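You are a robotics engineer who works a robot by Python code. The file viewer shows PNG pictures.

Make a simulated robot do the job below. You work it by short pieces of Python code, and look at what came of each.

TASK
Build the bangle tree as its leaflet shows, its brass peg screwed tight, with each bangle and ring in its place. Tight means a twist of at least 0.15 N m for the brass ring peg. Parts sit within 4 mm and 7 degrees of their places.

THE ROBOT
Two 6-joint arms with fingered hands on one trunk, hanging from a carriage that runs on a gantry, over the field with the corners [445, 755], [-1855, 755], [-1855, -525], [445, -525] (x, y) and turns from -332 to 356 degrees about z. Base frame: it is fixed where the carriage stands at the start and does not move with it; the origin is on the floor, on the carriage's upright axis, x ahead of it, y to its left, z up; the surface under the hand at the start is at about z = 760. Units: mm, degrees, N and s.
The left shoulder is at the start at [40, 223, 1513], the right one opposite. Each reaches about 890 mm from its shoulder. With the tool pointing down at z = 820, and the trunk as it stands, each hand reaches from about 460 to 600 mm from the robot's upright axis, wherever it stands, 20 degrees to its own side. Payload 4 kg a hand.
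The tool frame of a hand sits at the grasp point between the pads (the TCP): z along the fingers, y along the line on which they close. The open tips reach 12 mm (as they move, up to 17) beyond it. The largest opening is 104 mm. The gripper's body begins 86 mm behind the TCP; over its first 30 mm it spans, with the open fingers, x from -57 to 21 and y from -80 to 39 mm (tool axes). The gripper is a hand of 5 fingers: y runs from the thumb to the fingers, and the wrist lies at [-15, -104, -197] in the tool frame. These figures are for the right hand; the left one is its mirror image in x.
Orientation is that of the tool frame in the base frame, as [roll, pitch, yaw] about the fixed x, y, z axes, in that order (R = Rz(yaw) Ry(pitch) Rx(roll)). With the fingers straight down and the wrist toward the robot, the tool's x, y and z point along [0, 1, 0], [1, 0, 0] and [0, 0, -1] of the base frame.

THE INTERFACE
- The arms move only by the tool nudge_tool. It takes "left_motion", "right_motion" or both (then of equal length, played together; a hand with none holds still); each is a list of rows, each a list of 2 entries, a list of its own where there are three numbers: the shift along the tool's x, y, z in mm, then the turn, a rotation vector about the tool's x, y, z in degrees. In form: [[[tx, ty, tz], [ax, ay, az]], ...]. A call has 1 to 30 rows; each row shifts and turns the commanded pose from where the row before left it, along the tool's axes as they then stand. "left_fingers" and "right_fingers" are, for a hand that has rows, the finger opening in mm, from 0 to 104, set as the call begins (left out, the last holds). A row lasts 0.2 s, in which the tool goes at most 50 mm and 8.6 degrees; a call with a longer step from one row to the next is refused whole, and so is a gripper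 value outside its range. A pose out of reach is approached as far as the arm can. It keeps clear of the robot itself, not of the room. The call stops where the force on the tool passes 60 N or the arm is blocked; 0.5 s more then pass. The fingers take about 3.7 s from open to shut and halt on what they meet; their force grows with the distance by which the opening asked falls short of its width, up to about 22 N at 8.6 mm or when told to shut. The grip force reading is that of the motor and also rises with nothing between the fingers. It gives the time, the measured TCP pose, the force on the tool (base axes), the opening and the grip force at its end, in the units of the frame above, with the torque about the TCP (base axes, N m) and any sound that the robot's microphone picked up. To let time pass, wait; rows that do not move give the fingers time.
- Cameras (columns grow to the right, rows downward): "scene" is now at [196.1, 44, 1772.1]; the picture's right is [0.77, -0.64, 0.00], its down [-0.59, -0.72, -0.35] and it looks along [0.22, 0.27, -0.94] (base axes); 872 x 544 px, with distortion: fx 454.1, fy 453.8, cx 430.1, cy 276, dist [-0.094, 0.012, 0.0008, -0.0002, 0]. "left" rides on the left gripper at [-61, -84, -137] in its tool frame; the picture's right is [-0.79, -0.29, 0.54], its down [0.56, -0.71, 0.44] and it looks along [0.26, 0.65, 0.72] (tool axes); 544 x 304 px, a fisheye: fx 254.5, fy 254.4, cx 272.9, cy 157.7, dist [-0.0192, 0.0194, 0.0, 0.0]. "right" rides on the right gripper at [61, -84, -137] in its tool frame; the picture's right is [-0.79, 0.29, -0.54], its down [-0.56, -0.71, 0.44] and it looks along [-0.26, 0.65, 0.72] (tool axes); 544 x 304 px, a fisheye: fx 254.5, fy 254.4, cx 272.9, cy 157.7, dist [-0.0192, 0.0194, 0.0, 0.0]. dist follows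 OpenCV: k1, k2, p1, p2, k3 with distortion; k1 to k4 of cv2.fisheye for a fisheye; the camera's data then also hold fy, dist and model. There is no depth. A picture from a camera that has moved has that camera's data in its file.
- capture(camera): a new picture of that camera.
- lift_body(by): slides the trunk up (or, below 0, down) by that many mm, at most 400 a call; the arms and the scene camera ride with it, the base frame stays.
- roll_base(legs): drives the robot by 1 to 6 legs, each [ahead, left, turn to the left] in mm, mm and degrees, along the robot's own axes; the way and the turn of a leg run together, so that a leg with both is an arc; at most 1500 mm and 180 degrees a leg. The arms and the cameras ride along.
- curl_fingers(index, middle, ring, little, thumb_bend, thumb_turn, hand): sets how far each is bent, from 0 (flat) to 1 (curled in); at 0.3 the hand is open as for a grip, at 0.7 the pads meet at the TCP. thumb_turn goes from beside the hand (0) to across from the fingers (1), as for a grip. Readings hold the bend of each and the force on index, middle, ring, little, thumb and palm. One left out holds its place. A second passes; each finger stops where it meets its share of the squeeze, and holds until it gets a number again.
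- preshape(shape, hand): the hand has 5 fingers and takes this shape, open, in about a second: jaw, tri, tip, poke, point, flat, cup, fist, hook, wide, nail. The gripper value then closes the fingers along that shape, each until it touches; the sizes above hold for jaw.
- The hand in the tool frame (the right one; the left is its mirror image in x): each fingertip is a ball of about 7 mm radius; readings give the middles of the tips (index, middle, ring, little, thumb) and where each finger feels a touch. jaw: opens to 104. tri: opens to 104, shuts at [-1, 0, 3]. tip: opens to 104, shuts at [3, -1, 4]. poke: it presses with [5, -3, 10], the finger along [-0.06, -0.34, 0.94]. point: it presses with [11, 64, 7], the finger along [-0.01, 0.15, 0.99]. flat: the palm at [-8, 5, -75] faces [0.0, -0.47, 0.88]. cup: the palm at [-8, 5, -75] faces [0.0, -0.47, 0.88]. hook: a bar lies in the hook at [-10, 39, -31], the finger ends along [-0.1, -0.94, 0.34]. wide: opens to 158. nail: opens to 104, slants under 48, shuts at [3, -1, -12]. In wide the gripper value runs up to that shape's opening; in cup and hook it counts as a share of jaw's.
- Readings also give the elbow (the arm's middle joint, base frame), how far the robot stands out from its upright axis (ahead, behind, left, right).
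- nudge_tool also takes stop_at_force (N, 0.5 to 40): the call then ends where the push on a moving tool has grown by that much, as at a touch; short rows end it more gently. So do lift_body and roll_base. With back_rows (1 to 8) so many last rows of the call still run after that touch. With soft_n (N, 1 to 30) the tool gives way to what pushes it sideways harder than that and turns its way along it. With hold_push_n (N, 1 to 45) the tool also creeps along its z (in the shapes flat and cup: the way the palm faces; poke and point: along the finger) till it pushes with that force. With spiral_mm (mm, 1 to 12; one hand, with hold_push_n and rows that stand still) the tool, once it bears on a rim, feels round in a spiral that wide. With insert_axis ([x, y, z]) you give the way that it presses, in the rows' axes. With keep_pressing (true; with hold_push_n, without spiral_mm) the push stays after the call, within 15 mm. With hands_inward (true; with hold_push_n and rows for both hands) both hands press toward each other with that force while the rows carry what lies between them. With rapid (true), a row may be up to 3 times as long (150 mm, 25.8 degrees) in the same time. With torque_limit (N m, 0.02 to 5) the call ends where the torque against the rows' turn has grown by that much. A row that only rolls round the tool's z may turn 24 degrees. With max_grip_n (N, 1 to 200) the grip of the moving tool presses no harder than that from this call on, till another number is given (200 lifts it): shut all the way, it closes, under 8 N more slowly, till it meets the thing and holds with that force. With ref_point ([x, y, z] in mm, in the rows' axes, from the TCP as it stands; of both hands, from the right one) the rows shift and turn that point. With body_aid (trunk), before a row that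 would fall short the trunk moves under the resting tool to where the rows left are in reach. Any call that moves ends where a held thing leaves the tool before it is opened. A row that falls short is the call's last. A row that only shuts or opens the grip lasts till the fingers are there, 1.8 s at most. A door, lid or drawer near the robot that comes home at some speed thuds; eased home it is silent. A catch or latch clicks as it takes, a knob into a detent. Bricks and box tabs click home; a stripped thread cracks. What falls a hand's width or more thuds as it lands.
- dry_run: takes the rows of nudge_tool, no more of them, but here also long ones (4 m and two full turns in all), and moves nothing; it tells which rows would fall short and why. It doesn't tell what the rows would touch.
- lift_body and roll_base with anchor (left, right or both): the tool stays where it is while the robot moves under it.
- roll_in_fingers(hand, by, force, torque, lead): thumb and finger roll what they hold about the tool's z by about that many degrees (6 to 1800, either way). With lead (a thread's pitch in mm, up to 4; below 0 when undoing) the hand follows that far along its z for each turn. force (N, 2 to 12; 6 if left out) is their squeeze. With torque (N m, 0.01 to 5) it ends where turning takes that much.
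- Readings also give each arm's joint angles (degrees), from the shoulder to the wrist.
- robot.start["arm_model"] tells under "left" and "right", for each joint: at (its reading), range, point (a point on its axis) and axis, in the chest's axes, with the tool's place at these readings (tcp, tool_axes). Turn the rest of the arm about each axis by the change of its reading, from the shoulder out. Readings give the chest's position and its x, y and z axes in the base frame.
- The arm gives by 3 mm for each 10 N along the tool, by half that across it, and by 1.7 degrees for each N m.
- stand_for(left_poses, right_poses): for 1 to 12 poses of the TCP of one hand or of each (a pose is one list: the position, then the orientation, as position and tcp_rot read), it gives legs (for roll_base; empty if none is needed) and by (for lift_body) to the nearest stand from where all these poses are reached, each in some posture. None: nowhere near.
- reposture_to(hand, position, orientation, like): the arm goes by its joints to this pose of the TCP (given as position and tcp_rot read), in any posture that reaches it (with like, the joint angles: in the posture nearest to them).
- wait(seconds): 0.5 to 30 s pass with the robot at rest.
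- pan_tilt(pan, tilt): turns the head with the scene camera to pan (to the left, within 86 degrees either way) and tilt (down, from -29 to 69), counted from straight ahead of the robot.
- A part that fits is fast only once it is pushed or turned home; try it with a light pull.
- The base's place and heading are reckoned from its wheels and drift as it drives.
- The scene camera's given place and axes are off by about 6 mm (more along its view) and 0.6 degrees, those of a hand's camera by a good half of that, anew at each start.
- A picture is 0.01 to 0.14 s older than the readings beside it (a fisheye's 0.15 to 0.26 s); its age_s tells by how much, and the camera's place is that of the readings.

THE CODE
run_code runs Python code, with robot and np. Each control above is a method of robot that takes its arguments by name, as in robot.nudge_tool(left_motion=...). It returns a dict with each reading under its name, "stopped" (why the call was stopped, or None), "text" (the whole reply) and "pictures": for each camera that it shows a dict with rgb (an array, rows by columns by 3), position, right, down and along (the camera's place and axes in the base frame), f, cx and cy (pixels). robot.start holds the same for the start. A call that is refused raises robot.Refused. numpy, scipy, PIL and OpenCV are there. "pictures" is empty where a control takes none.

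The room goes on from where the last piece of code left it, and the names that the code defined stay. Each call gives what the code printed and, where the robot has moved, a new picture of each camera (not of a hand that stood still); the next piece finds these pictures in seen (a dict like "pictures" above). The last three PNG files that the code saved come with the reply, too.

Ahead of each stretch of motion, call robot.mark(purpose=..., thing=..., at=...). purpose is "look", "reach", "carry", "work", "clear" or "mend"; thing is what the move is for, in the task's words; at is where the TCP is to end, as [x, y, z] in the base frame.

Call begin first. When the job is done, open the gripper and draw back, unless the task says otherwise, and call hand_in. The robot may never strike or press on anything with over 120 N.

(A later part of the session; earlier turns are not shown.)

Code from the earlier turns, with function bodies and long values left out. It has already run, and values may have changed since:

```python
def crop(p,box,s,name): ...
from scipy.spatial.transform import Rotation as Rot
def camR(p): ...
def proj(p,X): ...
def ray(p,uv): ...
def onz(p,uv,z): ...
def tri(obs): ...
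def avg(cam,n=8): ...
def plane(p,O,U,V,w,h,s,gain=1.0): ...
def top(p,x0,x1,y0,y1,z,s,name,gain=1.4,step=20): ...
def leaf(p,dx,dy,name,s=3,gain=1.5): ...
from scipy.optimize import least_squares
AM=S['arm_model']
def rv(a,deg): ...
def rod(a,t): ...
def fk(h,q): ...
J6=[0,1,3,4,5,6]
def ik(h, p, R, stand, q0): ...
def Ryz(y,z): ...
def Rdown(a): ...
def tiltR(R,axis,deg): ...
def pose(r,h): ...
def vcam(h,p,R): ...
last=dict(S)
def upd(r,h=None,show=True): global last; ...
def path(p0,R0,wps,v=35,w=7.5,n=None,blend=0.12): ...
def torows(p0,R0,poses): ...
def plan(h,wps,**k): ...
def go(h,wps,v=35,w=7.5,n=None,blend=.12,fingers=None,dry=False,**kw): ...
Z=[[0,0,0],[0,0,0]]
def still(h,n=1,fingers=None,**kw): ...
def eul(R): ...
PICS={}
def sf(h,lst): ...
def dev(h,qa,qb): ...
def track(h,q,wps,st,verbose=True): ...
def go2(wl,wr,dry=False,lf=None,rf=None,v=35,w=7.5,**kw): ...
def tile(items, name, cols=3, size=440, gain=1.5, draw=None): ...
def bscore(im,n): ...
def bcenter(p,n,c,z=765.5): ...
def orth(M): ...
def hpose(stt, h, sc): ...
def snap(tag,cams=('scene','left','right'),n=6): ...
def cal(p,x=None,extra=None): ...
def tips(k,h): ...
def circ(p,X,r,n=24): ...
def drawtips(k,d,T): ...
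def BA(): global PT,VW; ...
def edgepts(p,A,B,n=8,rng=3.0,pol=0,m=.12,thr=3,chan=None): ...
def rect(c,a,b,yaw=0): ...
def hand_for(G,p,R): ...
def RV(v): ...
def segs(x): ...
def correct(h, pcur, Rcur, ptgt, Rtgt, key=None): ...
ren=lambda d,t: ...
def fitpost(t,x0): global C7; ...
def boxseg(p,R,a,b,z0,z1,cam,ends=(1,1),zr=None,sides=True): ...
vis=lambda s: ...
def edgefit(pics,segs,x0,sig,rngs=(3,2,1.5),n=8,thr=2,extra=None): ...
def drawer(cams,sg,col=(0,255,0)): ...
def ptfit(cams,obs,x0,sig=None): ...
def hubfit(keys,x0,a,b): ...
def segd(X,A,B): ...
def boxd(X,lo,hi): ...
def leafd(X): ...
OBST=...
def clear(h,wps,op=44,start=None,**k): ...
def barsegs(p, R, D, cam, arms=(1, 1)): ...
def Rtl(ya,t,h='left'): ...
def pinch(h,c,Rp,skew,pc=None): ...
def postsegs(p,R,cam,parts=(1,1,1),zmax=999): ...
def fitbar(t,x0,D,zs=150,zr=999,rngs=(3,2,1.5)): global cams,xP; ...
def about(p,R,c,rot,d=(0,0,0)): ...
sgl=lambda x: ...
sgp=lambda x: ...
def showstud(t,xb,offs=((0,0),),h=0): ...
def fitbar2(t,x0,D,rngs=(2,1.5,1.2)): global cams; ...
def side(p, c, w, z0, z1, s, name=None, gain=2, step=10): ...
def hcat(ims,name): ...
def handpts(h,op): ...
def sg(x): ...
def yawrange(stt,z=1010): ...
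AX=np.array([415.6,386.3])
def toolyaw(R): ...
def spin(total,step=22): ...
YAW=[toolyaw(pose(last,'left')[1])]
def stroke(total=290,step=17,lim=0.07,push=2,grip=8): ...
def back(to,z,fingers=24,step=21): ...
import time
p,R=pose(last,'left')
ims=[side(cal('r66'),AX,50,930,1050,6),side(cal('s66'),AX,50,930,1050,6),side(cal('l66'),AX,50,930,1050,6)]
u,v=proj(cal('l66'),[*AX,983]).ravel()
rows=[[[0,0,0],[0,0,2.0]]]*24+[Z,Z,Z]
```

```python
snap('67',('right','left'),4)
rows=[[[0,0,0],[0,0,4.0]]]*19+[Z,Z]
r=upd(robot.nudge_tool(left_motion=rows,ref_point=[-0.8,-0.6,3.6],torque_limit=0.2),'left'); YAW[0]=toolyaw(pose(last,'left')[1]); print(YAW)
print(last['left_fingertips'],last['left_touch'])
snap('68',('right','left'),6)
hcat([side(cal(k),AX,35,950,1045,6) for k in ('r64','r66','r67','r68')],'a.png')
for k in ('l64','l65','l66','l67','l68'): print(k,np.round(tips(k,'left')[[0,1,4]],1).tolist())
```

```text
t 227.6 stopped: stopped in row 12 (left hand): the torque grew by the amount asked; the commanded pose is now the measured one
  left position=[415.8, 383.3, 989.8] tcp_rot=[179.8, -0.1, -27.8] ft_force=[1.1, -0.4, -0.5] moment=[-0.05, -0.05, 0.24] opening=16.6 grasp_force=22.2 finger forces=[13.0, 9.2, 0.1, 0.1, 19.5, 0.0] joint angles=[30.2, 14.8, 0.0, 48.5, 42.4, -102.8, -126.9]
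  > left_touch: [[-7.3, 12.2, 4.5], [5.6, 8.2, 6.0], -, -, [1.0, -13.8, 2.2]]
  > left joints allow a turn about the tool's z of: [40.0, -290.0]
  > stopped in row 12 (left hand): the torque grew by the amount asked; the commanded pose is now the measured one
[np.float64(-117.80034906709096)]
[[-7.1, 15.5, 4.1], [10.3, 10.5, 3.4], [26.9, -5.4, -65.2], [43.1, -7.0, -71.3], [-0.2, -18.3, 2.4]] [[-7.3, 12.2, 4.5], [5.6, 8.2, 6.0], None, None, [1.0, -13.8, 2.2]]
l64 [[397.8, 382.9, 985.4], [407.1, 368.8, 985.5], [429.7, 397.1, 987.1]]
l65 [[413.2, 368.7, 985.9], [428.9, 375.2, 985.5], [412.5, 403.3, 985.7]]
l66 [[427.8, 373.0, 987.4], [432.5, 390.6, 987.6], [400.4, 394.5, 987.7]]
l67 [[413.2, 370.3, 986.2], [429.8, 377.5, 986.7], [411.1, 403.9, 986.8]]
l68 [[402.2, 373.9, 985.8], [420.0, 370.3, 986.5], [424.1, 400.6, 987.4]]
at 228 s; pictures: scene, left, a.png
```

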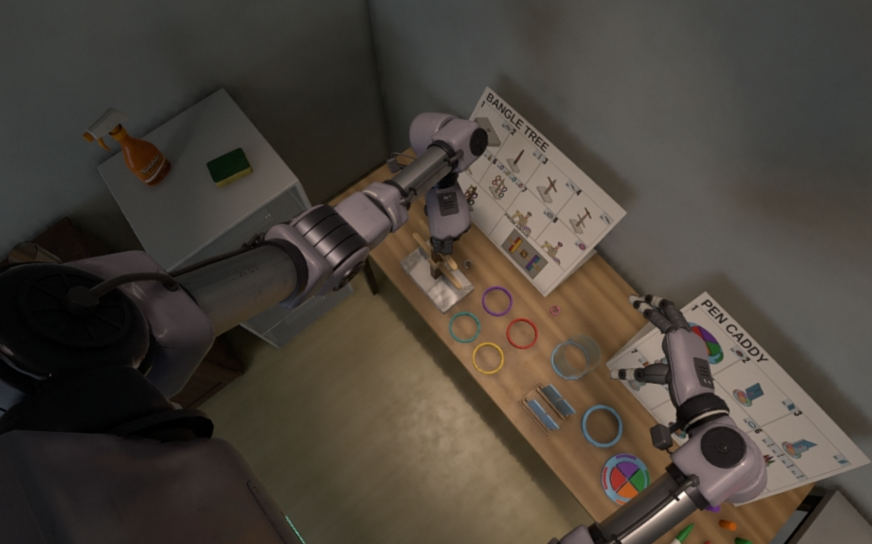

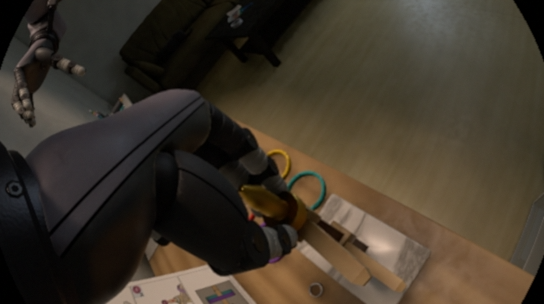

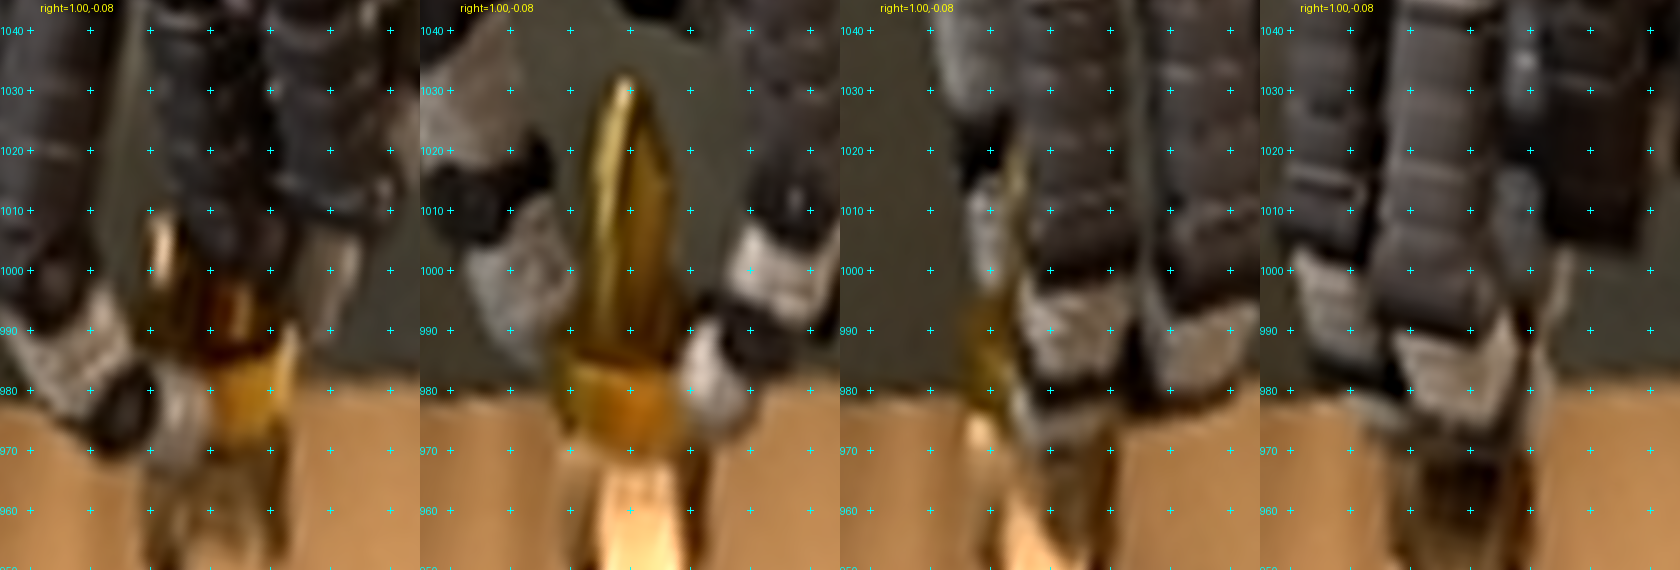

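```python
print(list(PICS.keys()))
BG=dict(purple=(490.4,244.4),red=(482.1,146.1),teal=(385.6,245.2),yellow=(379.2,154.0))
def best(X,n=6,cams='lr'):
    o=[]
    for k,p in PICS.items():
        if k[0] not in cams or 'hp' not in p: continue
        try: c=cal(k)
        except Exception: continue
        uv=proj(c,X)[0]; d=np.array(X)-c['position']
        if 30<uv[0]<514 and 25<uv[1]<280 and d@c['along']>0: o.append((round(np.linalg.norm(d)),k,uv.round()))
    return sorted(o,key=lambda a:a[0])[:n]
its=[]
for nme,xy in BG.items():
    b=best([*xy,766],3); print(nme,b)
    for d,k,uv in b: its.append((k,uv[0],uv[1],int(55*254/d)))
tile(its,'a.png',4,440,1.8)
```

```text
['s0', 'l0', 'r0', 's1', 'l1', 'r1', 's2', 'r2', 's3', 'l3', 'r3', 's4', 'l4', 'r4', 's5', 'r5', 'l5', 's6', 'r6', 'l6', 's7', 'r7', 'l7', 's8', 'r8', 'l8', 's9', 'r9', 'l9', 's10', 'r10', 'l10', 's11', 'r11', 'l11', 's12', 'r12', 'l12', 's13', 'r13', 'l13', 's14', 'r14', 'l14', 's15', 'r15', 'l15', 's16', 'r16', 'l16', 's17', 'r17', 'l17', 's18', 'r18', 'l18', 's19', 'r19', 'l19', 's20', 'r20', 'l20', 's21', 'r21', 'l21', 's22', 'r22', 'l22', 's23', 'r23', 'l23', 's24', 'r24', 'l24', 's25', 'r25', 'l25', 's26', 'r26', 'l26', 's27', 'r27', 'l27', 's28', 'r28', 'l28', 's29', 'r29', 'l29', 's30', 'r30', 'l30', 's31', 'r31', 'l31', 's32', 'r32', 'l32', 's33', 'r33', 'l33', 's34', 'r34', 'l34', 's35', 'r35', 'l35', 's36', 'r36', 'l36', 's37', 'r37', 'l37', 's38', 'r38', 'l38', 's39', 'r39', 'l39', 's40', 'r40', 'l40', 's41', 'r41', 'l41', 's42', 'r42', 'l42', 's43', 'r43', 'l43', 's44', 'r44', 'l44', 's45', 'r45', 'l45', 's46', 'r46', 'l46', 's47', 'r47', 'l47', 's48', 'r48', 'l48', 's49', 'r49', 'l49', 's50', 'r50', 'l50', 's51', 'r51', 'l51', 's52', 'r52', 'l52', 's53', 'r53', 'l53', 's54', 'r54', 'l54',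 's55', 'r55', 'l55', 's56', 'r56', 'l56', 's57', 'r57', 'l57', 's58', 'r58', 'l58', 's59', 'r59', 'l59', 's60', 'r60', 'l60', 's61', 'r61', 'l61', 's62', 'r62', 'l62', 's63', 'r63', 'l63', 's64', 'r64', 'l64', 's65', 'r65', 'l65', 's66', 'r66', 'l66', 's67', 'r67', 'l67', 's68', 'r68', 'l68']
purple [(310, 'l22', array([317., 113.])), (312, 'l10', array([333., 112.])), (312, 'l11', array([333., 111.]))]
red [(374, 'l35', array([457., 150.])), (382, 'l22', array([287.,  73.])), (385, 'l9', array([306.,  71.]))]
teal [(248, 'l22', array([282.,  43.])), (252, 'l10', array([300.,  40.])), (252, 'l11', array([301.,  39.]))]
yellow [(346, 'l35', array([487., 220.])), (370, 'l34', array([474., 227.])), (413, 'l33', array([462., 230.]))]
at 228 s; pictures: a.png
```

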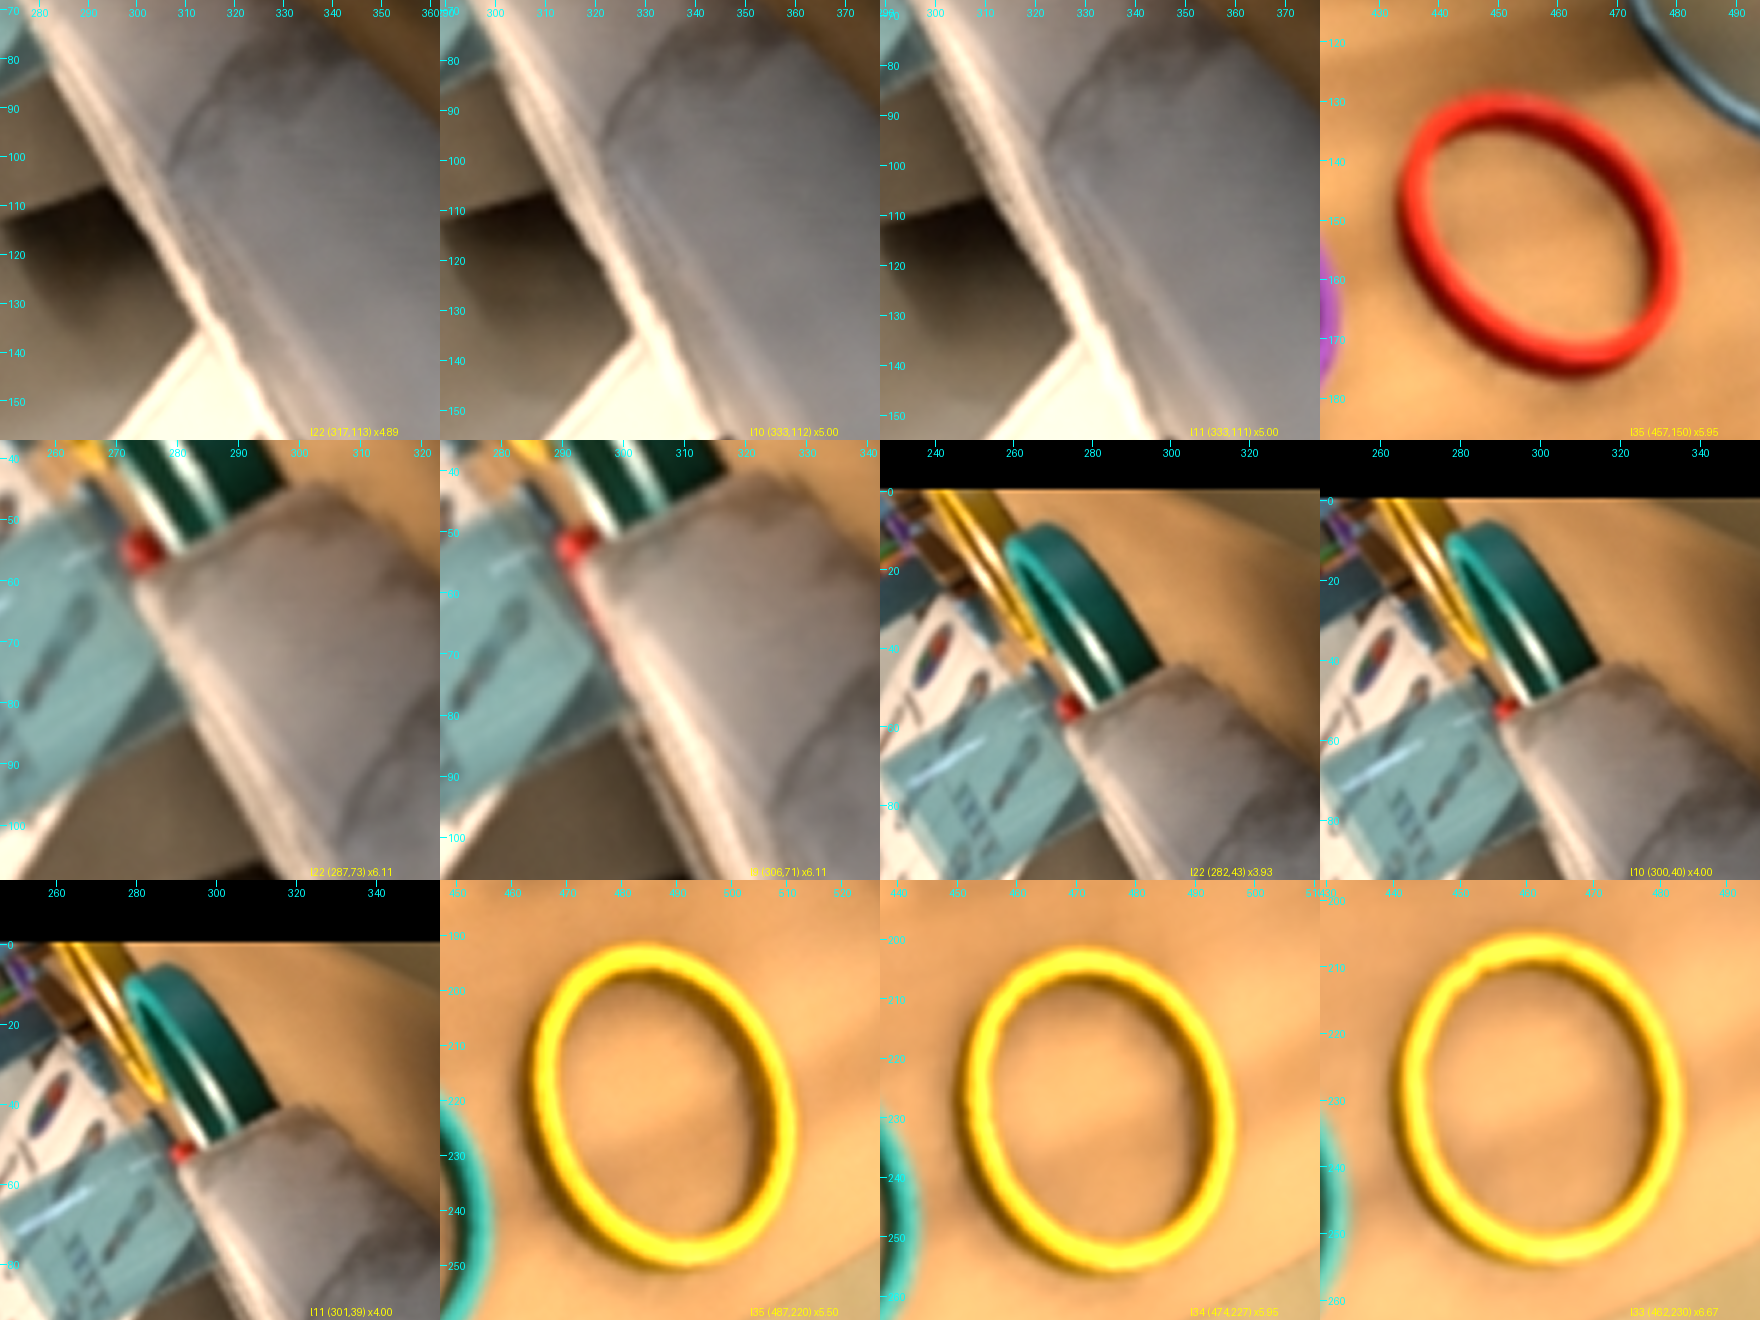

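```python
def Rh(rho,h='left'):
    return Ryz([np.cos(np.radians(rho)),0,-np.sin(np.radians(rho))],[0,-1 if h=='left' else 1,0])
OBST['peg']=lambda X: np.hypot(np.maximum(np.hypot(X[:,0]-416,X[:,1]-386)-7,0),np.maximum(np.abs(X[:,2]-1004)-27,0))
qL=np.array(last['left_joint angles']); qR=np.array(last['right_joint angles'])
np.set_printoptions(precision=1,suppress=True)
for cz in (1310,):
  for psi in (-60,-75,-90):
    print('cz',cz,'psi',psi)
    o=track('left',qL,[([416,385,1060],Rdown(-115)),([482,146,1090],Rdown(psi))],(-35,50,0,1573))
    st2=(-35,50,0,cz)
    o=track('left',o[-1][2],[([482,146,776],Rdown(psi)),([470,160,860],Rdown(psi))],st2)
    q,e,m,pts=ik('left',[379,154,776],Rdown(psi),st2,o[0][2]); print('   yellow',q,round(e,1),round(m))
  for rho in (20,35,50):
    for P in ([416,500,858],[416,444,851],[416,484,947],[416,434,940]):
        q,e,m,pts=ik('left',P,Rh(rho),st2,[20,30,0,40,0,-60,0]); print('  hang',rho,P,q,round(e,1),round(m),pts[3],pts[5])
  pr,Rr=pose(last,'right'); print('right',ik('right',pr,Rr,st2,qR))
print(AM['left']['range'])
```

```text
cz 1310 psi -60
    [ 416  385 1060] [  24.4   18.2    0.    70.9   50.8 -113.1 -112. ] err 0 marg 2 sing 99 elb [ 167.6  380.7 1287.9] wr [ 473.7  473.3 1257.2]
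    [ 482  146 1090] [ 16.4 -12.7   0.   90.   18.7 -86.4 -56.3] err 0 marg 4 sing 86 elb [ 128.9  197.2 1259.6] wr [ 442.8  243.9 1287.2]
    [482 146 776] [ 16.  -11.3   0.   81.5  20.6 -78.1 -59.6] err 0 marg 11 sing 78 elb [127.1 205.5 993.9] wr [442.8 243.9 973.2]
    [470 160 860] [ 15.4 -11.9   0.   97.9  19.6 -93.  -54.2] err 0 marg 11 sing 82 elb [123.7 201.9 993.5] wr [ 430.8  257.9 1057.2]
   yellow [ -1.3 -14.1   0.  102.9  18.4 -83.5 -61.8] 0.0 9
cz 1310 psi -75
    [ 416  385 1060] [  24.4   18.2    0.    70.9   50.8 -113.1 -112. ] err 0 marg 2 sing 99 elb [ 167.6  380.7 1287.9] wr [ 473.7  473.3 1257.2]
    [ 482  146 1090] [ 20.8 -10.5   0.   84.8  25.2 -93.2 -68. ] err 0 marg 3 sing 93 elb [ 153.5  210.5 1267.4] wr [ 469.4  250.7 1287.2]
    [482 146 776] [ 20.7  -9.4   0.   75.7  26.4 -85.1 -72.1] err 0 marg 13 sing 85 elb [ 153.4  217.  1003.1] wr [469.4 250.7 973.2]
    [470 160 860] [ 19.5  -9.5   0.   93.1  26.6 -99.7 -65.1] err 0 marg 13 sing 89 elb [ 147.   216.3 1000.2] wr [ 457.4  264.7 1057.2]
   yellow [  2.9 -11.6   0.   99.1  24.1 -91.7 -72.5] 0.0 11
cz 1310 psi -90
    [ 416  385 1060] [  24.4   18.2    0.    70.9   50.8 -113.1 -112. ] err 0 marg 2 sing 99 elb [ 167.6  380.7 1287.9] wr [ 473.7  473.3 1257.2]
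    [ 482  146 1090] [ 25.7  -9.4   0.   77.9  28.9 -99.7 -80.1] err 0 marg 3 sing 99 elb [ 179.4  216.6 1280.1] wr [ 497.   250.4 1287.2]
    [482 146 776] [ 26.1  -8.5   0.   68.   29.3 -91.5 -84.9] err 0 marg 14 sing 91 elb [ 181.8  222.  1017.7] wr [497.  250.4 973.2]
    [470 160 860] [  24.    -8.4    0.    86.8   30.6 -106.3  -76.7] err 0 marg 9 sing 96 elb [ 171.4  222.7 1011.5] wr [ 485.   264.4 1057.2]
   yellow [  7.4 -10.5   0.   94.2  26.9 -99.6 -83.7] 0.0 12
  hang 20 [416, 500, 858] [ 29.5  41.3   0.   20.  115.  -90.6 -11.4] 7.7 18 [ 158.7  500.1 1099.9] [306.8 691.4 887.4]
  hang 20 [416, 444, 851] [ 13.8  39.6   0.   45.9 122.5 -79.3  -2.7] 0.0 36 [  97.7  492.3 1059.6] [312.8 641.2 872.7]
  hang 20 [416, 484, 947] [  5.5  52.4   0.   63.6 133.9 -74.    8.4] 0.0 30 [  55.3  545.6 1103.8] [312.8 681.2 968.7]
  hang 20 [416, 434, 940] [ -0.2  50.8   0.   75.1 133.1 -65.1  11. ] 0.0 31 [  34.4  539.8 1092.5] [312.8 631.2 961.7]
  hang 35 [416, 500, 858] [ 27.4  41.7   0.   27.9 108.  -89.3   6.2] 0.0 26 [ 150.   502.  1095.8] [321.9 697.2 905.6]
  hang 35 [416, 444, 851] [ 10.6  41.    0.   55.5 114.5 -76.5  17.4] 0.0 39 [  82.7  498.8 1060.4] [321.9 641.2 898.6]
  hang 35 [416, 484, 947] [  4.7  54.1   0.   69.  125.6 -73.7  27. ] 0.0 38 [  51.9  551.7 1111.4] [321.9 681.2 994.6]
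  hang 35 [416, 434, 940] [ -0.6  52.5   0.   80.1 123.8 -65.4  31.1] 0.0 40 [  33.   545.9 1100.1] [321.9 631.2 987.6]
  hang 50 [416, 500, 858] [ 23.7  42.4   0.   38.5 101.7 -89.   25.8] 0.0 26 [ 134.8  505.1 1089.5] [337.4 697.2 928.4]
  hang 50 [416, 444, 851] [ 11.   41.2   0.   59.9 105.3 -79.2  35.8] 0.0 36 [  84.1  499.9 1061.8] [337.4 641.2 921.4]
  hang 50 [416, 484, 947] [  6.7  54.1   0.   71.5 116.6 -78.4  44.8] 0.0 37 [  58.7  551.9 1113.4] [ 337.4  681.2 1017.4]
  hang 50 [416, 434, 940] [  1.4  52.5   0.   82.3 114.6 -71.   50. ] 0.0 44 [  40.5  545.9 1101.2] [ 337.4  631.2 1010.4]
right (array([  30.9,  -14.4,    0. ,  121.7,   38.6, -104.1,    2.1]), np.float64(4.2114282570375983e-13), np.float64(8.643203591493974), array([[   5. , -102.4, 1310. ],
       [   5. , -173. , 1310. ],
       [  56.4, -147.4, 1224.2],
       [ 202.1,  -87.6, 1039.4],
       [ 274.9,  -94.1, 1112.4],
       [ 413.8, -160.6, 1268.3],
       [ 439.7, -117.7, 1245.3]]))
[[-66.0, 170.0], [-23.0, 147.0], [0.0, 0.0], [2.0, 144.0], [-164.0, 164.0], [-115.0, 115.0], [-172.0, 172.0]]
at 228 s; pictures: none, as the robot has not moved
```

```python
for psi in (-60,-75,-90):
    print(psi, sf('left',[([482,146,776],Rdown(psi)),([379,154,776],Rdown(psi)),([379,154,830],Rdown(psi)),([482,146,830],Rdown(psi)),([416,500,858],Rh(35)),([416,444,851],Rh(35)),([416,434,940],Rh(30))]))
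    print(psi, sf('left',[([482,146,1090],Rdown(psi))]))
for psi in (0,30,60,75):
    print('R',psi, sf('right',[([490,244,776],Rdown(psi)),([385,245,776],Rdown(psi)),([385,245,850],Rdown(psi)),([416,272,858],Rh(35,'right')),([416,328,851],Rh(35,'right')),([416,338,940],Rh(30,'right'))]))
print(sf('right',[pose(last,'right')]))
def RhL2(rho): return Ryz([np.cos(np.radians(rho)),0,-np.sin(np.radians(rho))],[0,1,0])
for rho in (30,60,90,120,150):
    print('L right side',rho, sf('left',[([490,244,776],Rdown(0)),([385,245,776],Rdown(0)),([416,272,858],RhL2(rho)),([416,328,851],RhL2(rho)),([416,338,940],RhL2(rho))]))
```

```text
-60 legs: [[0.0, 75.0, 0.0]]
by: -400.0
-60 legs: []
by: 0.0
-75 legs: [[0.0, 75.0, 0.0]]
by: -400.0
-75 legs: []
by: -100.0
-90 legs: [[150.0, 75.0, 0.0]]
by: -300.0
-90 legs: []
by: -100.0
R 0 legs: [[0.0, 150.0, 0.0], [0.0, 0.0, 30.0]]
by: -200.0
R 30 legs: [[75.0, 300.0, 0.0]]
by: -200.0
R 60 legs: [[0.0, 150.0, 0.0], [0.0, 0.0, 15.0]]
by: -300.0
R 75 legs: [[0.0, 150.0, 0.0], [0.0, 0.0, 15.0]]
by: -300.0
legs: []
by: 0.0
L right side 30 legs: [[75.0, -150.0, 0.0]]
by: -200.0
L right side 60 legs: [[75.0, -150.0, 0.0]]
by: -200.0
L right side 90 legs: [[0.0, 0.0, -15.0]]
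by: -300.0
L right side 120 legs: [[75.0, -150.0, 0.0]]
by: -300.0
L right side 150 legs: [[300.0, -150.0, 0.0]]
by: -200.0
at 228 s; pictures: scene
```

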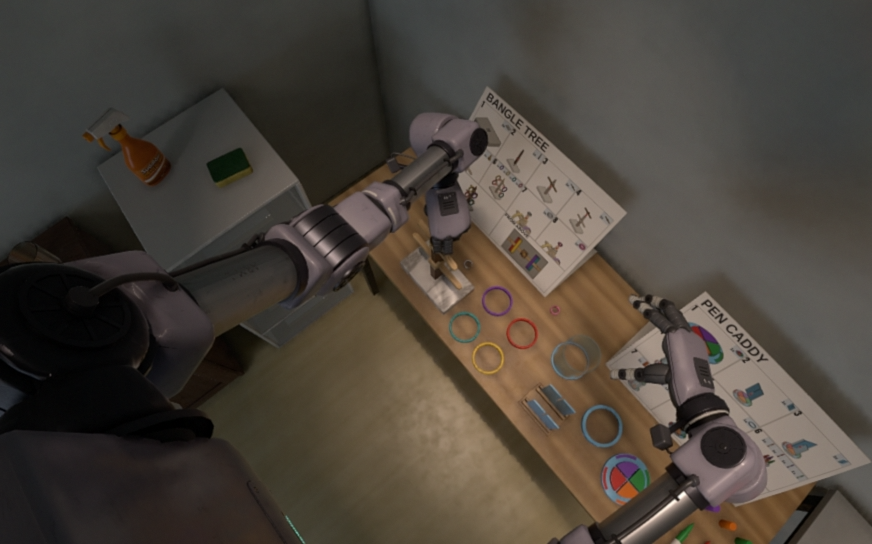

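```python
import itertools
res=[]
t0=time.time()
for sx,sy,cz,psi in itertools.product((-35,30,90),(-50,-10,30),(1230,1290),(-15,-40)):
    s_=(sx,sy,0,cz); Q=[];E=0
    for P,R,q0 in (([482,146,776],Rdown(psi),[15,-5,0,80,15,-78,-40]),([379,154,776],Rdown(psi),[0,-5,0,100,15,-78,-40]),([379,154,840],Rdown(psi),[0,-5,0,100,15,-78,-40]),([416,495,858],Rh(38),[20,40,0,40,110,-80,10]),([416,434,940],Rh(32),[0,50,0,80,120,-65,30])):
        q,e,m,pts=ik('left',P,R,s_,q0); Q.append(q); E=max(E,e)
    Q=np.array(Q)
    if E<1: print(s_,psi,'q0',Q[:,0],'q1',Q[:3,1],'q3',Q[:,3],'q5',Q[:3,5])
print(time.time()-t0)
```

```text
(-35, -10, 0, 1230) -40 q0 [12.3 -3.9  0.9 24.7 -0.2] q1 [ -8.3 -10.1 -12.3] q3 [100.7 120.1 127.9  39.1  77.2] q5 [ -84.   -88.2 -100.3]
(-35, 30, 0, 1290) -40 q0 [10.9 -5.9 -3.4 24.5 -0.4] q1 [-13.3 -16.7 -20.4] q3 [ 90.3 109.7 118.9  34.8  78.2] q5 [-72.8 -76.7 -88.2]
(30, -50, 0, 1230) -15 q0 [ -1.7 -18.8 -13.3  18.4 -17.1] q1 [-11.3 -13.5 -17.2] q3 [115.3 131.2 139.8  35.4  73.3] q5 [-78.  -77.2 -91.2]
(30, -50, 0, 1230) -40 q0 [  1.7 -15.8 -11.2  18.4 -17.1] q1 [-1.4  0.7  0.9] q3 [114.3 131.  139.9  35.4  73.3] q5 [-86.5 -85.4 -97.7]
(30, -10, 0, 1290) -40 q0 [  0.1 -16.8 -14.3  17.1 -13.8] q1 [ -8.9 -10.  -13. ] q3 [104.6 120.7 130.6  34.   76.4] q5 [-76.6 -76.9 -89.2]
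2.0962820053100586
at 228 s; pictures: none, as the robot has not moved
```

```python
def curst():
    c=last['chest position']; a=last['chest axes'][0]; return (c[0],c[1],np.degrees(np.arctan2(a[1],a[0])),c[2])
def tocur(wps,s_):
    c=curst(); D=rv([0,0,1],c[2]-s_[2]+1e-9)
    return [(D@(np.array(p,float)-[s_[0],s_[1],s_[3]])+[c[0],c[1],c[3]],D@R) for p,R in wps]
def fromcur(wps,s_):
    c=curst(); D=rv([0,0,1],s_[2]-c[2]+1e-9)
    return [(D@(np.array(p,float)-[c[0],c[1],c[3]])+[s_[0],s_[1],s_[3]],D@R) for p,R in wps]
def sim(h,wps,s_,pre=[]):
    p0,R0=pose(last,h); rows=torows(p0,R0,[(np.array(p,float),R) for p,R in pre]+tocur(wps,s_))
    try: return robot.dry_run(**{h+'_motion':rows})['text']
    except robot.Refused as e: return 'REF '+str(e)
def slerp(A,B,t): return A@Rot.from_rotvec(Rot.from_matrix(A.T@B).as_rotvec()*t).as_matrix()
def carryL(xy,psi,rho,yh,zh):
    A,B=Rdown(psi),Rh(rho)
    return [([*xy,776],A),([xy[0]-8,xy[1]+3,835],A),([320,250,zh+15],slerp(A,B,.3)),([305,400,zh+12],slerp(A,B,.7)),([345,490,zh+10],slerp(A,B,.95)),([416,yh+52,zh+10],B),([416,yh,zh+6],B)]
for s_,psi in (((-35,50,-12,1250),-45),((-35,50,-18,1250),-45),((0,-25,0,1240),-40),((-10,-25,0,1220),-40),((-35,50,-15,1290),-50)):
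    print(s_,psi)
    for xy,rho,yh,zh in (((482,146),38,444,851),((379,154),32,434,940)):
        w=carryL(xy,psi,rho,yh,zh)
        print('  ',sim('left',[w[1]]+w,s_)[:400])
        q,e,m,pts=ik('left',*w[0],s_,[10,-5,0,90,15,-78,-40])
        o=track('left',q,w,s_,verbose=False); print('   ',[(x[2][[0,1,3,5]].round().tolist()) for x in o],max(x[0] for x in o).round(1),min(x[1] for x in o).round())
```

```text
(-35, 50, -12, 1250) -45
   left hand would fall short: row 4, 5, 6, 7, 8 (row 4: the arm can't take that pose from this posture; short by 3.0 mm and 1.0 degrees; another posture of the arm reaches the last pose; with body_aid the robot looks for a place from which the rows are in reach)
left fingertips at the last pose, as now bent (base frame): [[344.0, 530.0, 1177.0], [329.0, 528.0, 1166.0], [293.0, 590.0, 1163.0], [281.0
    [[5.0, -2.0, 106.0, -80.0], [7.0, -2.0, 115.0, -90.0], [-52.0, 81.0, 136.0, -19.0], [-63.0, 78.0, 91.0, 48.0], [-40.0, 62.0, 64.0, 69.0], [-17.0, 54.0, 47.0, 77.0], [-30.0, 56.0, 68.0, 60.0]] 27.4 0.0
   left hand would fall short: row 4, 5, 6, 7, 8 (row 4: joint 3 at its end (1 is at the shoulder); short by 88.0 mm and 19.0 degrees; the last pose is in reach with the trunk moved by 50.0 mm; with body_aid the robot looks for a place from which the rows are in reach)
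left fingertips at the last pose, as now bent (base frame): [[346.0, 520.0, 1267.0], [333.0, 518.0, 1256.0], [297.0, 580.0, 1250.0], 
    [[-11.0, -7.0, 123.0, -81.0], [-9.0, -9.0, 133.0, -93.0], [-30.0, 80.0, 144.0, -41.0], [-34.0, 85.0, 85.0, -66.0], [-24.0, 75.0, 60.0, -84.0], [-20.0, 76.0, 64.0, -74.0], [-22.0, 76.0, 75.0, -65.0]] 86.6 0.0
(-35, 50, -18, 1250) -45
   left hand would fall short: row 4, 5, 6, 7, 8 (row 4: the arm can't take that pose from this posture; short by 45.0 mm and 8.0 degrees; another posture of the arm reaches the last pose; with body_aid the robot looks for a place from which the rows are in reach)
left fingertips at the last pose, as now bent (base frame): [[292.0, 567.0, 1177.0], [278.0, 563.0, 1166.0], [235.0, 621.0, 1163.0], [222.
    [[-0.0, 6.0, 111.0, -77.0], [1.0, 8.0, 121.0, -86.0], [-60.0, 78.0, 131.0, -15.0], [-66.0, 73.0, 86.0, 55.0], [-59.0, 68.0, 69.0, 67.0], [-31.0, 59.0, 51.0, 75.0], [-38.0, 60.0, 66.0, 62.0]] 51.9 0.0
   left hand would fall short: row 4, 5, 6, 7, 8 (row 4: joint 3 at its end (1 is at the shoulder); short by 117.0 mm and 25.0 degrees; the last pose is in reach with the trunk moved by 50.0 mm; with body_aid the robot looks for a place from which the rows are in reach)
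left fingertips at the last pose, as now bent (base frame): [[295.0, 557.0, 1268.0], [282.0, 554.0, 1256.0], [240.0, 612.0, 1250.0],
    [[-17.0, 1.0, 127.0, -76.0], [-15.0, 2.0, 137.0, -87.0], [-33.0, 79.0, 144.0, -46.0], [-35.0, 81.0, 75.0, -77.0], [-23.0, 72.0, 45.0, -97.0], [-19.0, 73.0, 49.0, -87.0], [-21.0, 73.0, 62.0, -78.0]] 115.7 0.0
(0, -25, 0, 1240) -40
   left hand would fall short: row 5, 6, 7 (row 5: the arm can't take that pose from this posture; short by 153.0 mm and 46.0 degrees; another posture of the arm reaches the last pose; with body_aid the robot looks for a place from which the rows are in reach)
left fingertips at the last pose, as now bent (base frame): [[400.0, 516.0, 1187.0], [386.0, 517.0, 1176.0], [363.0, 585.0, 1173.0], [351.0, 5
    [[6.0, -6.0, 107.0, -84.0], [8.0, -7.0, 116.0, -95.0], [-39.0, 79.0, 136.0, -30.0], [-39.0, 88.0, 89.0, -52.0], [-6.0, 64.0, 58.0, -83.0], [20.0, 53.0, 39.0, -93.0], [4.0, 56.0, 61.0, -79.0]] 9.1 0.0
   left hand would fall short: row 4, 5, 6, 7, 8 (row 4: joint 3 at its end (1 is at the shoulder); short by 61.0 mm and 12.0 degrees; another posture of the arm reaches the last pose; with body_aid the robot looks for a place from which the rows are in reach)
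left fingertips at the last pose, as now bent (base frame): [[400.0, 506.0, 1277.0], [387.0, 507.0, 1266.0], [365.0, 575.0, 1260.0], [355.0, 5
    [[-10.0, -7.0, 125.0, -86.0], [-8.0, -8.0, 134.0, -98.0], [-22.0, 87.0, 140.0, -40.0], [-31.0, 90.0, 86.0, -66.0], [-22.0, 81.0, 67.0, -78.0], [1.0, 68.0, 63.0, -80.0], [-9.0, 71.0, 77.0, -67.0]] 49.5 0.0
(-10, -25, 0, 1220) -40
   left hand would fall short: row 4, 5, 6, 7 (row 4: the arm can't take that pose from this posture; short by 6.0 mm and 1.0 degrees; another posture of the arm reaches the last pose; with body_aid the robot looks for a place from which the rows are in reach)
left fingertips at the last pose, as now bent (base frame): [[410.0, 516.0, 1207.0], [396.0, 517.0, 1196.0], [373.0, 585.0, 1193.0], [361.0, 5
    [[9.0, -6.0, 107.0, -87.0], [11.0, -7.0, 116.0, -98.0], [-37.0, 84.0, 136.0, -28.0], [-37.0, 89.0, 89.0, -54.0], [-7.0, 66.0, 61.0, -82.0], [18.0, 55.0, 44.0, -92.0], [4.0, 57.0, 64.0, -78.0]] 13.2 0.0
   left hand would fall short: row 4, 5, 6, 7, 8 (row 4: joint 3 at its end (1 is at the shoulder); short by 71.0 mm and 14.0 degrees; another posture of the arm reaches the last pose; with body_aid the robot looks for a place from which the rows are in reach)
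left fingertips at the last pose, as now bent (base frame): [[410.0, 506.0, 1297.0], [397.0, 507.0, 1286.0], [375.0, 575.0, 1280.0], [365.0, 5
    [[-8.0, -7.0, 126.0, -90.0], [-4.0, -8.0, 135.0, -102.0], [-18.0, 89.0, 140.0, -42.0], [-28.0, 92.0, 86.0, -67.0], [-20.0, 82.0, 67.0, -78.0], [2.0, 69.0, 65.0, -80.0], [-8.0, 73.0, 78.0, -67.0]] 50.9 0.0
(-35, 50, -15, 1290) -50
   left hand would fall short: row 5, 6, 8 (row 5: the arm can't take that pose from this posture; short by 118.0 mm and 37.0 degrees; another posture of the arm reaches the last pose; with body_aid the robot looks for a place from which the rows are in reach)
left fingertips at the last pose, as now bent (base frame): [[318.0, 549.0, 1137.0], [304.0, 546.0, 1126.0], [264.0, 606.0, 1123.0], [252.0, 6
    [[2.0, 3.0, 102.0, -73.0], [3.0, 4.0, 112.0, -83.0], [-46.0, 67.0, 133.0, -26.0], [-66.0, 75.0, 91.0, 45.0], [-34.0, 55.0, 53.0, 75.0], [-10.0, 50.0, 32.0, 84.0], [-20.0, 49.0, 51.0, 71.0]] 9.5 0.0
   left hand would fall short: row 4, 5, 6, 7, 8 (row 4: the arm can't take that pose from this posture; short by 48.0 mm and 10.0 degrees; another posture of the arm reaches the last pose; with body_aid the robot looks for a place from which the rows are in reach)
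left fingertips at the last pose, as now bent (base frame): [[321.0, 539.0, 1227.0], [308.0, 537.0, 1216.0], [269.0, 597.0, 1210.0], [258
    [[-14.0, -0.0, 119.0, -74.0], [-14.0, -0.0, 129.0, -84.0], [-44.0, 77.0, 142.0, -33.0], [-37.0, 80.0, 81.0, -67.0], [-26.0, 71.0, 54.0, -86.0], [-22.0, 72.0, 58.0, -76.0], [-24.0, 71.0, 69.0, -67.0]] 78.3 0.0
at 228 s; pictures: scene
```

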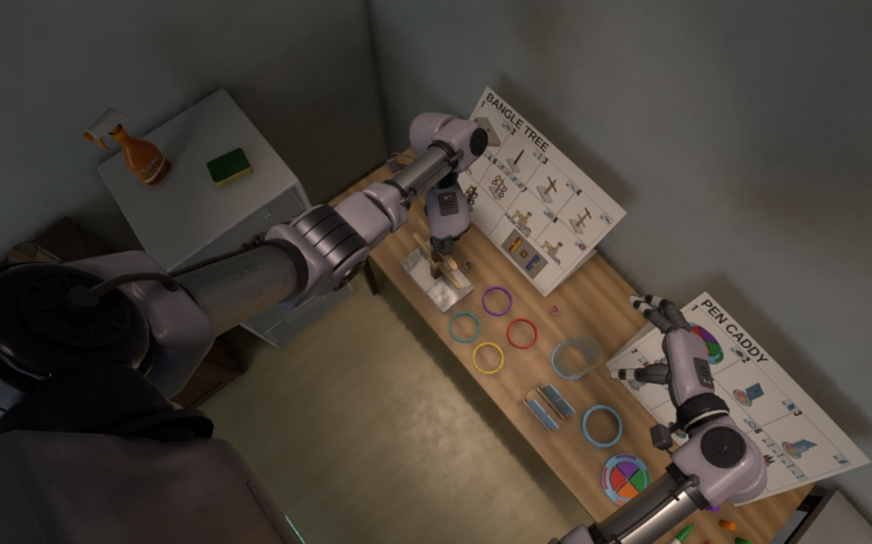

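```python
from scipy.special import comb
def fkv(h,Q,s_):
    m=AM[h]; Q=np.atleast_2d(Q); n=len(Q); R=np.tile(np.eye(3),(n,1,1)); t=np.zeros((n,3)); pts=[]
    for i in range(7):
        p=np.array(m['P'][i]); pts.append(R@p+t)
        if i==2: continue
        a=np.array(m['A'][i],float); a/=np.linalg.norm(a)
        Ri=Rot.from_rotvec(np.radians(Q[:,i]-m['at'][i])[:,None]*a).as_matrix(); t=np.einsum('nij,nj->ni',R,p-Ri@p)+t; R=R@Ri
    Rc=rv([0,0,1],s_[2]+1e-9); c=np.array([s_[0],s_[1],s_[3]])
    return (R@np.array(m['tcp'])+t)@Rc.T+c, Rc@R@orth(np.array(m['tool_axes']).T), np.stack(pts,1)@Rc.T+c
def bangle_ob(c): return lambda X: np.hypot(np.maximum(np.abs(np.hypot(X[:,0]-c[0],X[:,2]-c[2])-35)-2.5,0),np.maximum(np.abs(X[:,1]-c[1])-5.5,0))
BPTS=np.array([(35*np.cos(a),35*np.sin(a),10,6) for a in np.arange(12)*np.pi/6])
def bodyX(h,Q,s_,H):
    p,R,pts=fkv(h,Q,s_); X=np.einsum('nij,kj->nki',R,H[:,:3])+p[:,None]
    F=np.stack([pts[:,3]*(1-t)+pts[:,5]*t for t in (0,.25,.5,.75)],1)
    return np.concatenate([X,F],1),np.r_[H[:,3],[62,50,45,48]],p,R
def dists(h,Q,s_,H,names=None):
    X,r,p,R=bodyX(h,Q,s_,H); n,k,_=X.shape
    return {nm:(f(X.reshape(-1,3)).reshape(n,k)-r) for nm,f in OBST.items() if names is None or nm in names},p,R
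def bez(C,t): n=len(C)-1; return np.stack([comb(n,i)*t**i*(1-t)**(n-i) for i in range(n+1)],1)@C
def jplan(h,s_,qA,qB,dA,dB,H,marg=35,N=36,nfev=25,init=None,verbose=True):
    def dq(q,d):
        p,R,_=fkv(h,q,s_); return (ik(h,p[0]+np.array(d)*5,R[0],s_,q)[0]-q)/5
    a,b=dq(qA,dA),dq(qB,dB); t=np.linspace(0,1,N); rg=np.array(AM[h]['range'],float); lo=rg[:,0]+7; hi=rg[:,1]-7; lo[1]=min(-7,qA[1],qB[1]); hi[1]=max(62,qA[1],qB[1]); lo[2]=-1;hi[2]=1; hi[5]=-25
    lo=np.minimum(lo,np.minimum(qA,qB)); hi=np.maximum(hi,np.maximum(qA,qB))
    d0,pe,_=dists(h,np.array([qA,qB]),s_,H)
    def ctrl(x):
        c=np.zeros((3,7)); c[:,J6]=x[2:].reshape(3,6)
        return np.array([qA,qA+a*x[0],qA+a*2*x[0],*c,qB+b*2*x[1],qB+b*x[1],qB])
    def f(x):
        Q=bez(ctrl(x),t); d,p,R=dists(h,Q,s_,H); r=[]
        la=np.linalg.norm(p-pe[0],axis=1)[:,None]; lb=np.linalg.norm(p-pe[1],axis=1)[:,None]
        for nm,v in d.items():
            need=np.minimum(marg,np.minimum(d0[nm][0].min()+np.maximum(la-45,0)*.4,d0[nm][1].min()+np.maximum(lb-45,0)*.4))
            r.append(np.sqrt((np.maximum(need-v,0)**2).sum(1)+1e-9)*2)
        r+=[np.diff(p,axis=0).ravel()*.5,np.diff(Q,axis=0).ravel()*1.5,np.diff(p,2,axis=0).ravel()*2,(np.maximum(lo-Q,0)+np.maximum(Q-hi,0)).ravel()*8]
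        return np.concatenate(r)
    c0=np.array([qA+(qB-qA)*u for u in (.3,.5,.7)])
    if init is not None: c0=c0+np.array(init)
    x0=np.r_[35,35,c0[:,J6].ravel()]
    s=least_squares(f,x0,bounds=(np.r_[22,22,[-400]*18],np.r_[70,70,[400]*18]),max_nfev=nfev,diff_step=1e-3)
    Q=bez(ctrl(s.x),np.linspace(0,1,200))
    if verbose: report(h,Q,s_,H,round(s.cost))
    return Q
def report(h,Q,s_,H,*a):
    d,p,R=dists(h,Q,s_,H)
    print(' ',*a,'len',np.linalg.norm(np.diff(p,axis=0),axis=1).sum().round(),'qmin',Q.min(0).round(),'qmax',Q.max(0).round())
    print('   ',{n:(round(v.min()),*[int(i) for i in np.unravel_index(v.argmin(),v.shape)]) for n,v in d.items() if v.min()<50}); print('   ',p[::len(p)//9].round().astype(int).tolist())
HL=handpts('left',80); HLb=np.r_[HL,BPTS]
t0=time.time()
for s_,psi in (((-35,50,-12,1280),-45),((-35,-5,0,1250),-45)):
    print(s_,psi)
    for xy,rho,yh,zh in (((482,146),38,446,859),((379,154),32,436,948)):
        qA,e,_,_=ik('left',[*xy,776],Rdown(psi),s_,[10,-5,0,90,15,-78,-40]); qB,e2,_,_=ik('left',[416,yh,zh],Rh(rho),s_,[10,45,0,60,115,-75,20])
        print(qA,qB,e,e2)
        Q=jplan('left',s_,qA,qB,[0,0,1],[0,1,0],HLb,init=[-25,0,0,5,0,0,0])
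        print(time.time()-t0)
```

```text
(-35, 50, -12, 1280) -45
[  4.2  -2.    0.  101.5  18.  -74.5 -33.4] [-17.9  61.7   0.   67.8 148.5 -62.5  11.8] 2.0740409000772916e-13 8.609228275727701e-13
  112834 len 1543.0 qmin [ -38.   -7.    0.   63.    9. -105.  -33.] qmax [  5.  63.   0. 108. 149. -44.  22.]
    {'post': (30, 199, 29), 'table': (-28, 56, 23), 'base': (18, 199, 15), 'cab': (49, 148, 27), 'caddy': (11, 1, 2), 'bar1': (-7, 174, 32), 'bar2': (23, 0, 27)}
    [[482, 146, 776], [497, 143, 818], [480, 140, 752], [267, 180, 566], [-47, 306, 536], [-81, 418, 676], [93, 459, 802], [270, 449, 870], [390, 458, 874], [416, 448, 859]]
0.6463973522186279
[-12.5  -6.2   0.  118.5  15.1 -75.6 -35.8] [-23.8  73.6   0.   74.4 164.  -62.1   6. ] 2.5526304839623816e-13 22.6729259487611
  3854 len 506.0 qmin [-36.  -6.   0.  72.  15. -77. -36.] qmax [-12.  74.   0. 127. 164. -59.  40.]
    {'post': (23, 199, 29), 'table': (0, 0, 28), 'base': (33, 150, 2), 'bar1': (-13, 168, 1), 'bar2': (-14, 180, 35), 'peg': (32, 199, 35)}
    [[379, 154, 776], [365, 164, 788], [331, 186, 797], [292, 210, 818], [266, 260, 835], [257, 326, 853], [276, 389, 871], [331, 435, 895], [401, 451, 926], [428, 439, 938]]
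1.2710494995117188
(-35, -5, 0, 1250) -45
[ 12.7  -7.5   0.   96.9  18.1 -82.7 -43.1] [ 11.1  50.2   0.   58.3 119.2 -80.5  25.4] 8.639428669888561e-12 4.1680537014952747e-13
  50911 len 1126.0 qmin [ -30.   -8.    0.   51.   16. -101.  -43.] qmax [ 14.  56.   0. 101. 136. -22.  67.]
    {'post': (30, 199, 29), 'table': (-36, 65, 24), 'base': (18, 199, 15), 'leaf': (31, 50, 6), 'cab': (31, 160, 27), 'caddy': (11, 0, 2), 'bar1': (-9, 176, 33), 'bar2': (23, 0, 27)}
    [[482, 146, 776], [509, 146, 807], [542, 132, 817], [449, 144, 712], [244, 185, 581], [150, 268, 643], [202, 385, 789], [291, 461, 870], [384, 474, 871], [416, 448, 859]]
1.8650715351104736
[ -3.8  -8.9   0.  116.7  17.6 -86.8 -44.5] [  0.3  63.1   0.   76.4 136.  -68.8  27.4] 1.2235776193172153e-13 2.411291313906017e-13
  3311 len 548.0 qmin [  -9.   -9.    0.   64.   18. -102.  -45.] qmax [  7.  63.   0. 127. 136. -69.  33.]
    {'post': (20, 199, 29), 'table': (0, 0, 28), 'bar1': (7, 199, 15), 'bar2': (1, 181, 34), 'peg': (27, 199, 35)}
    [[379, 154, 776], [366, 170, 792], [324, 217, 808], [279, 268, 829], [259, 332, 847], [266, 401, 873], [294, 455, 906], [342, 483, 934], [396, 478, 946], [416, 438, 948]]
2.5176289081573486
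at 228 s; pictures: none, as the robot has not moved
```

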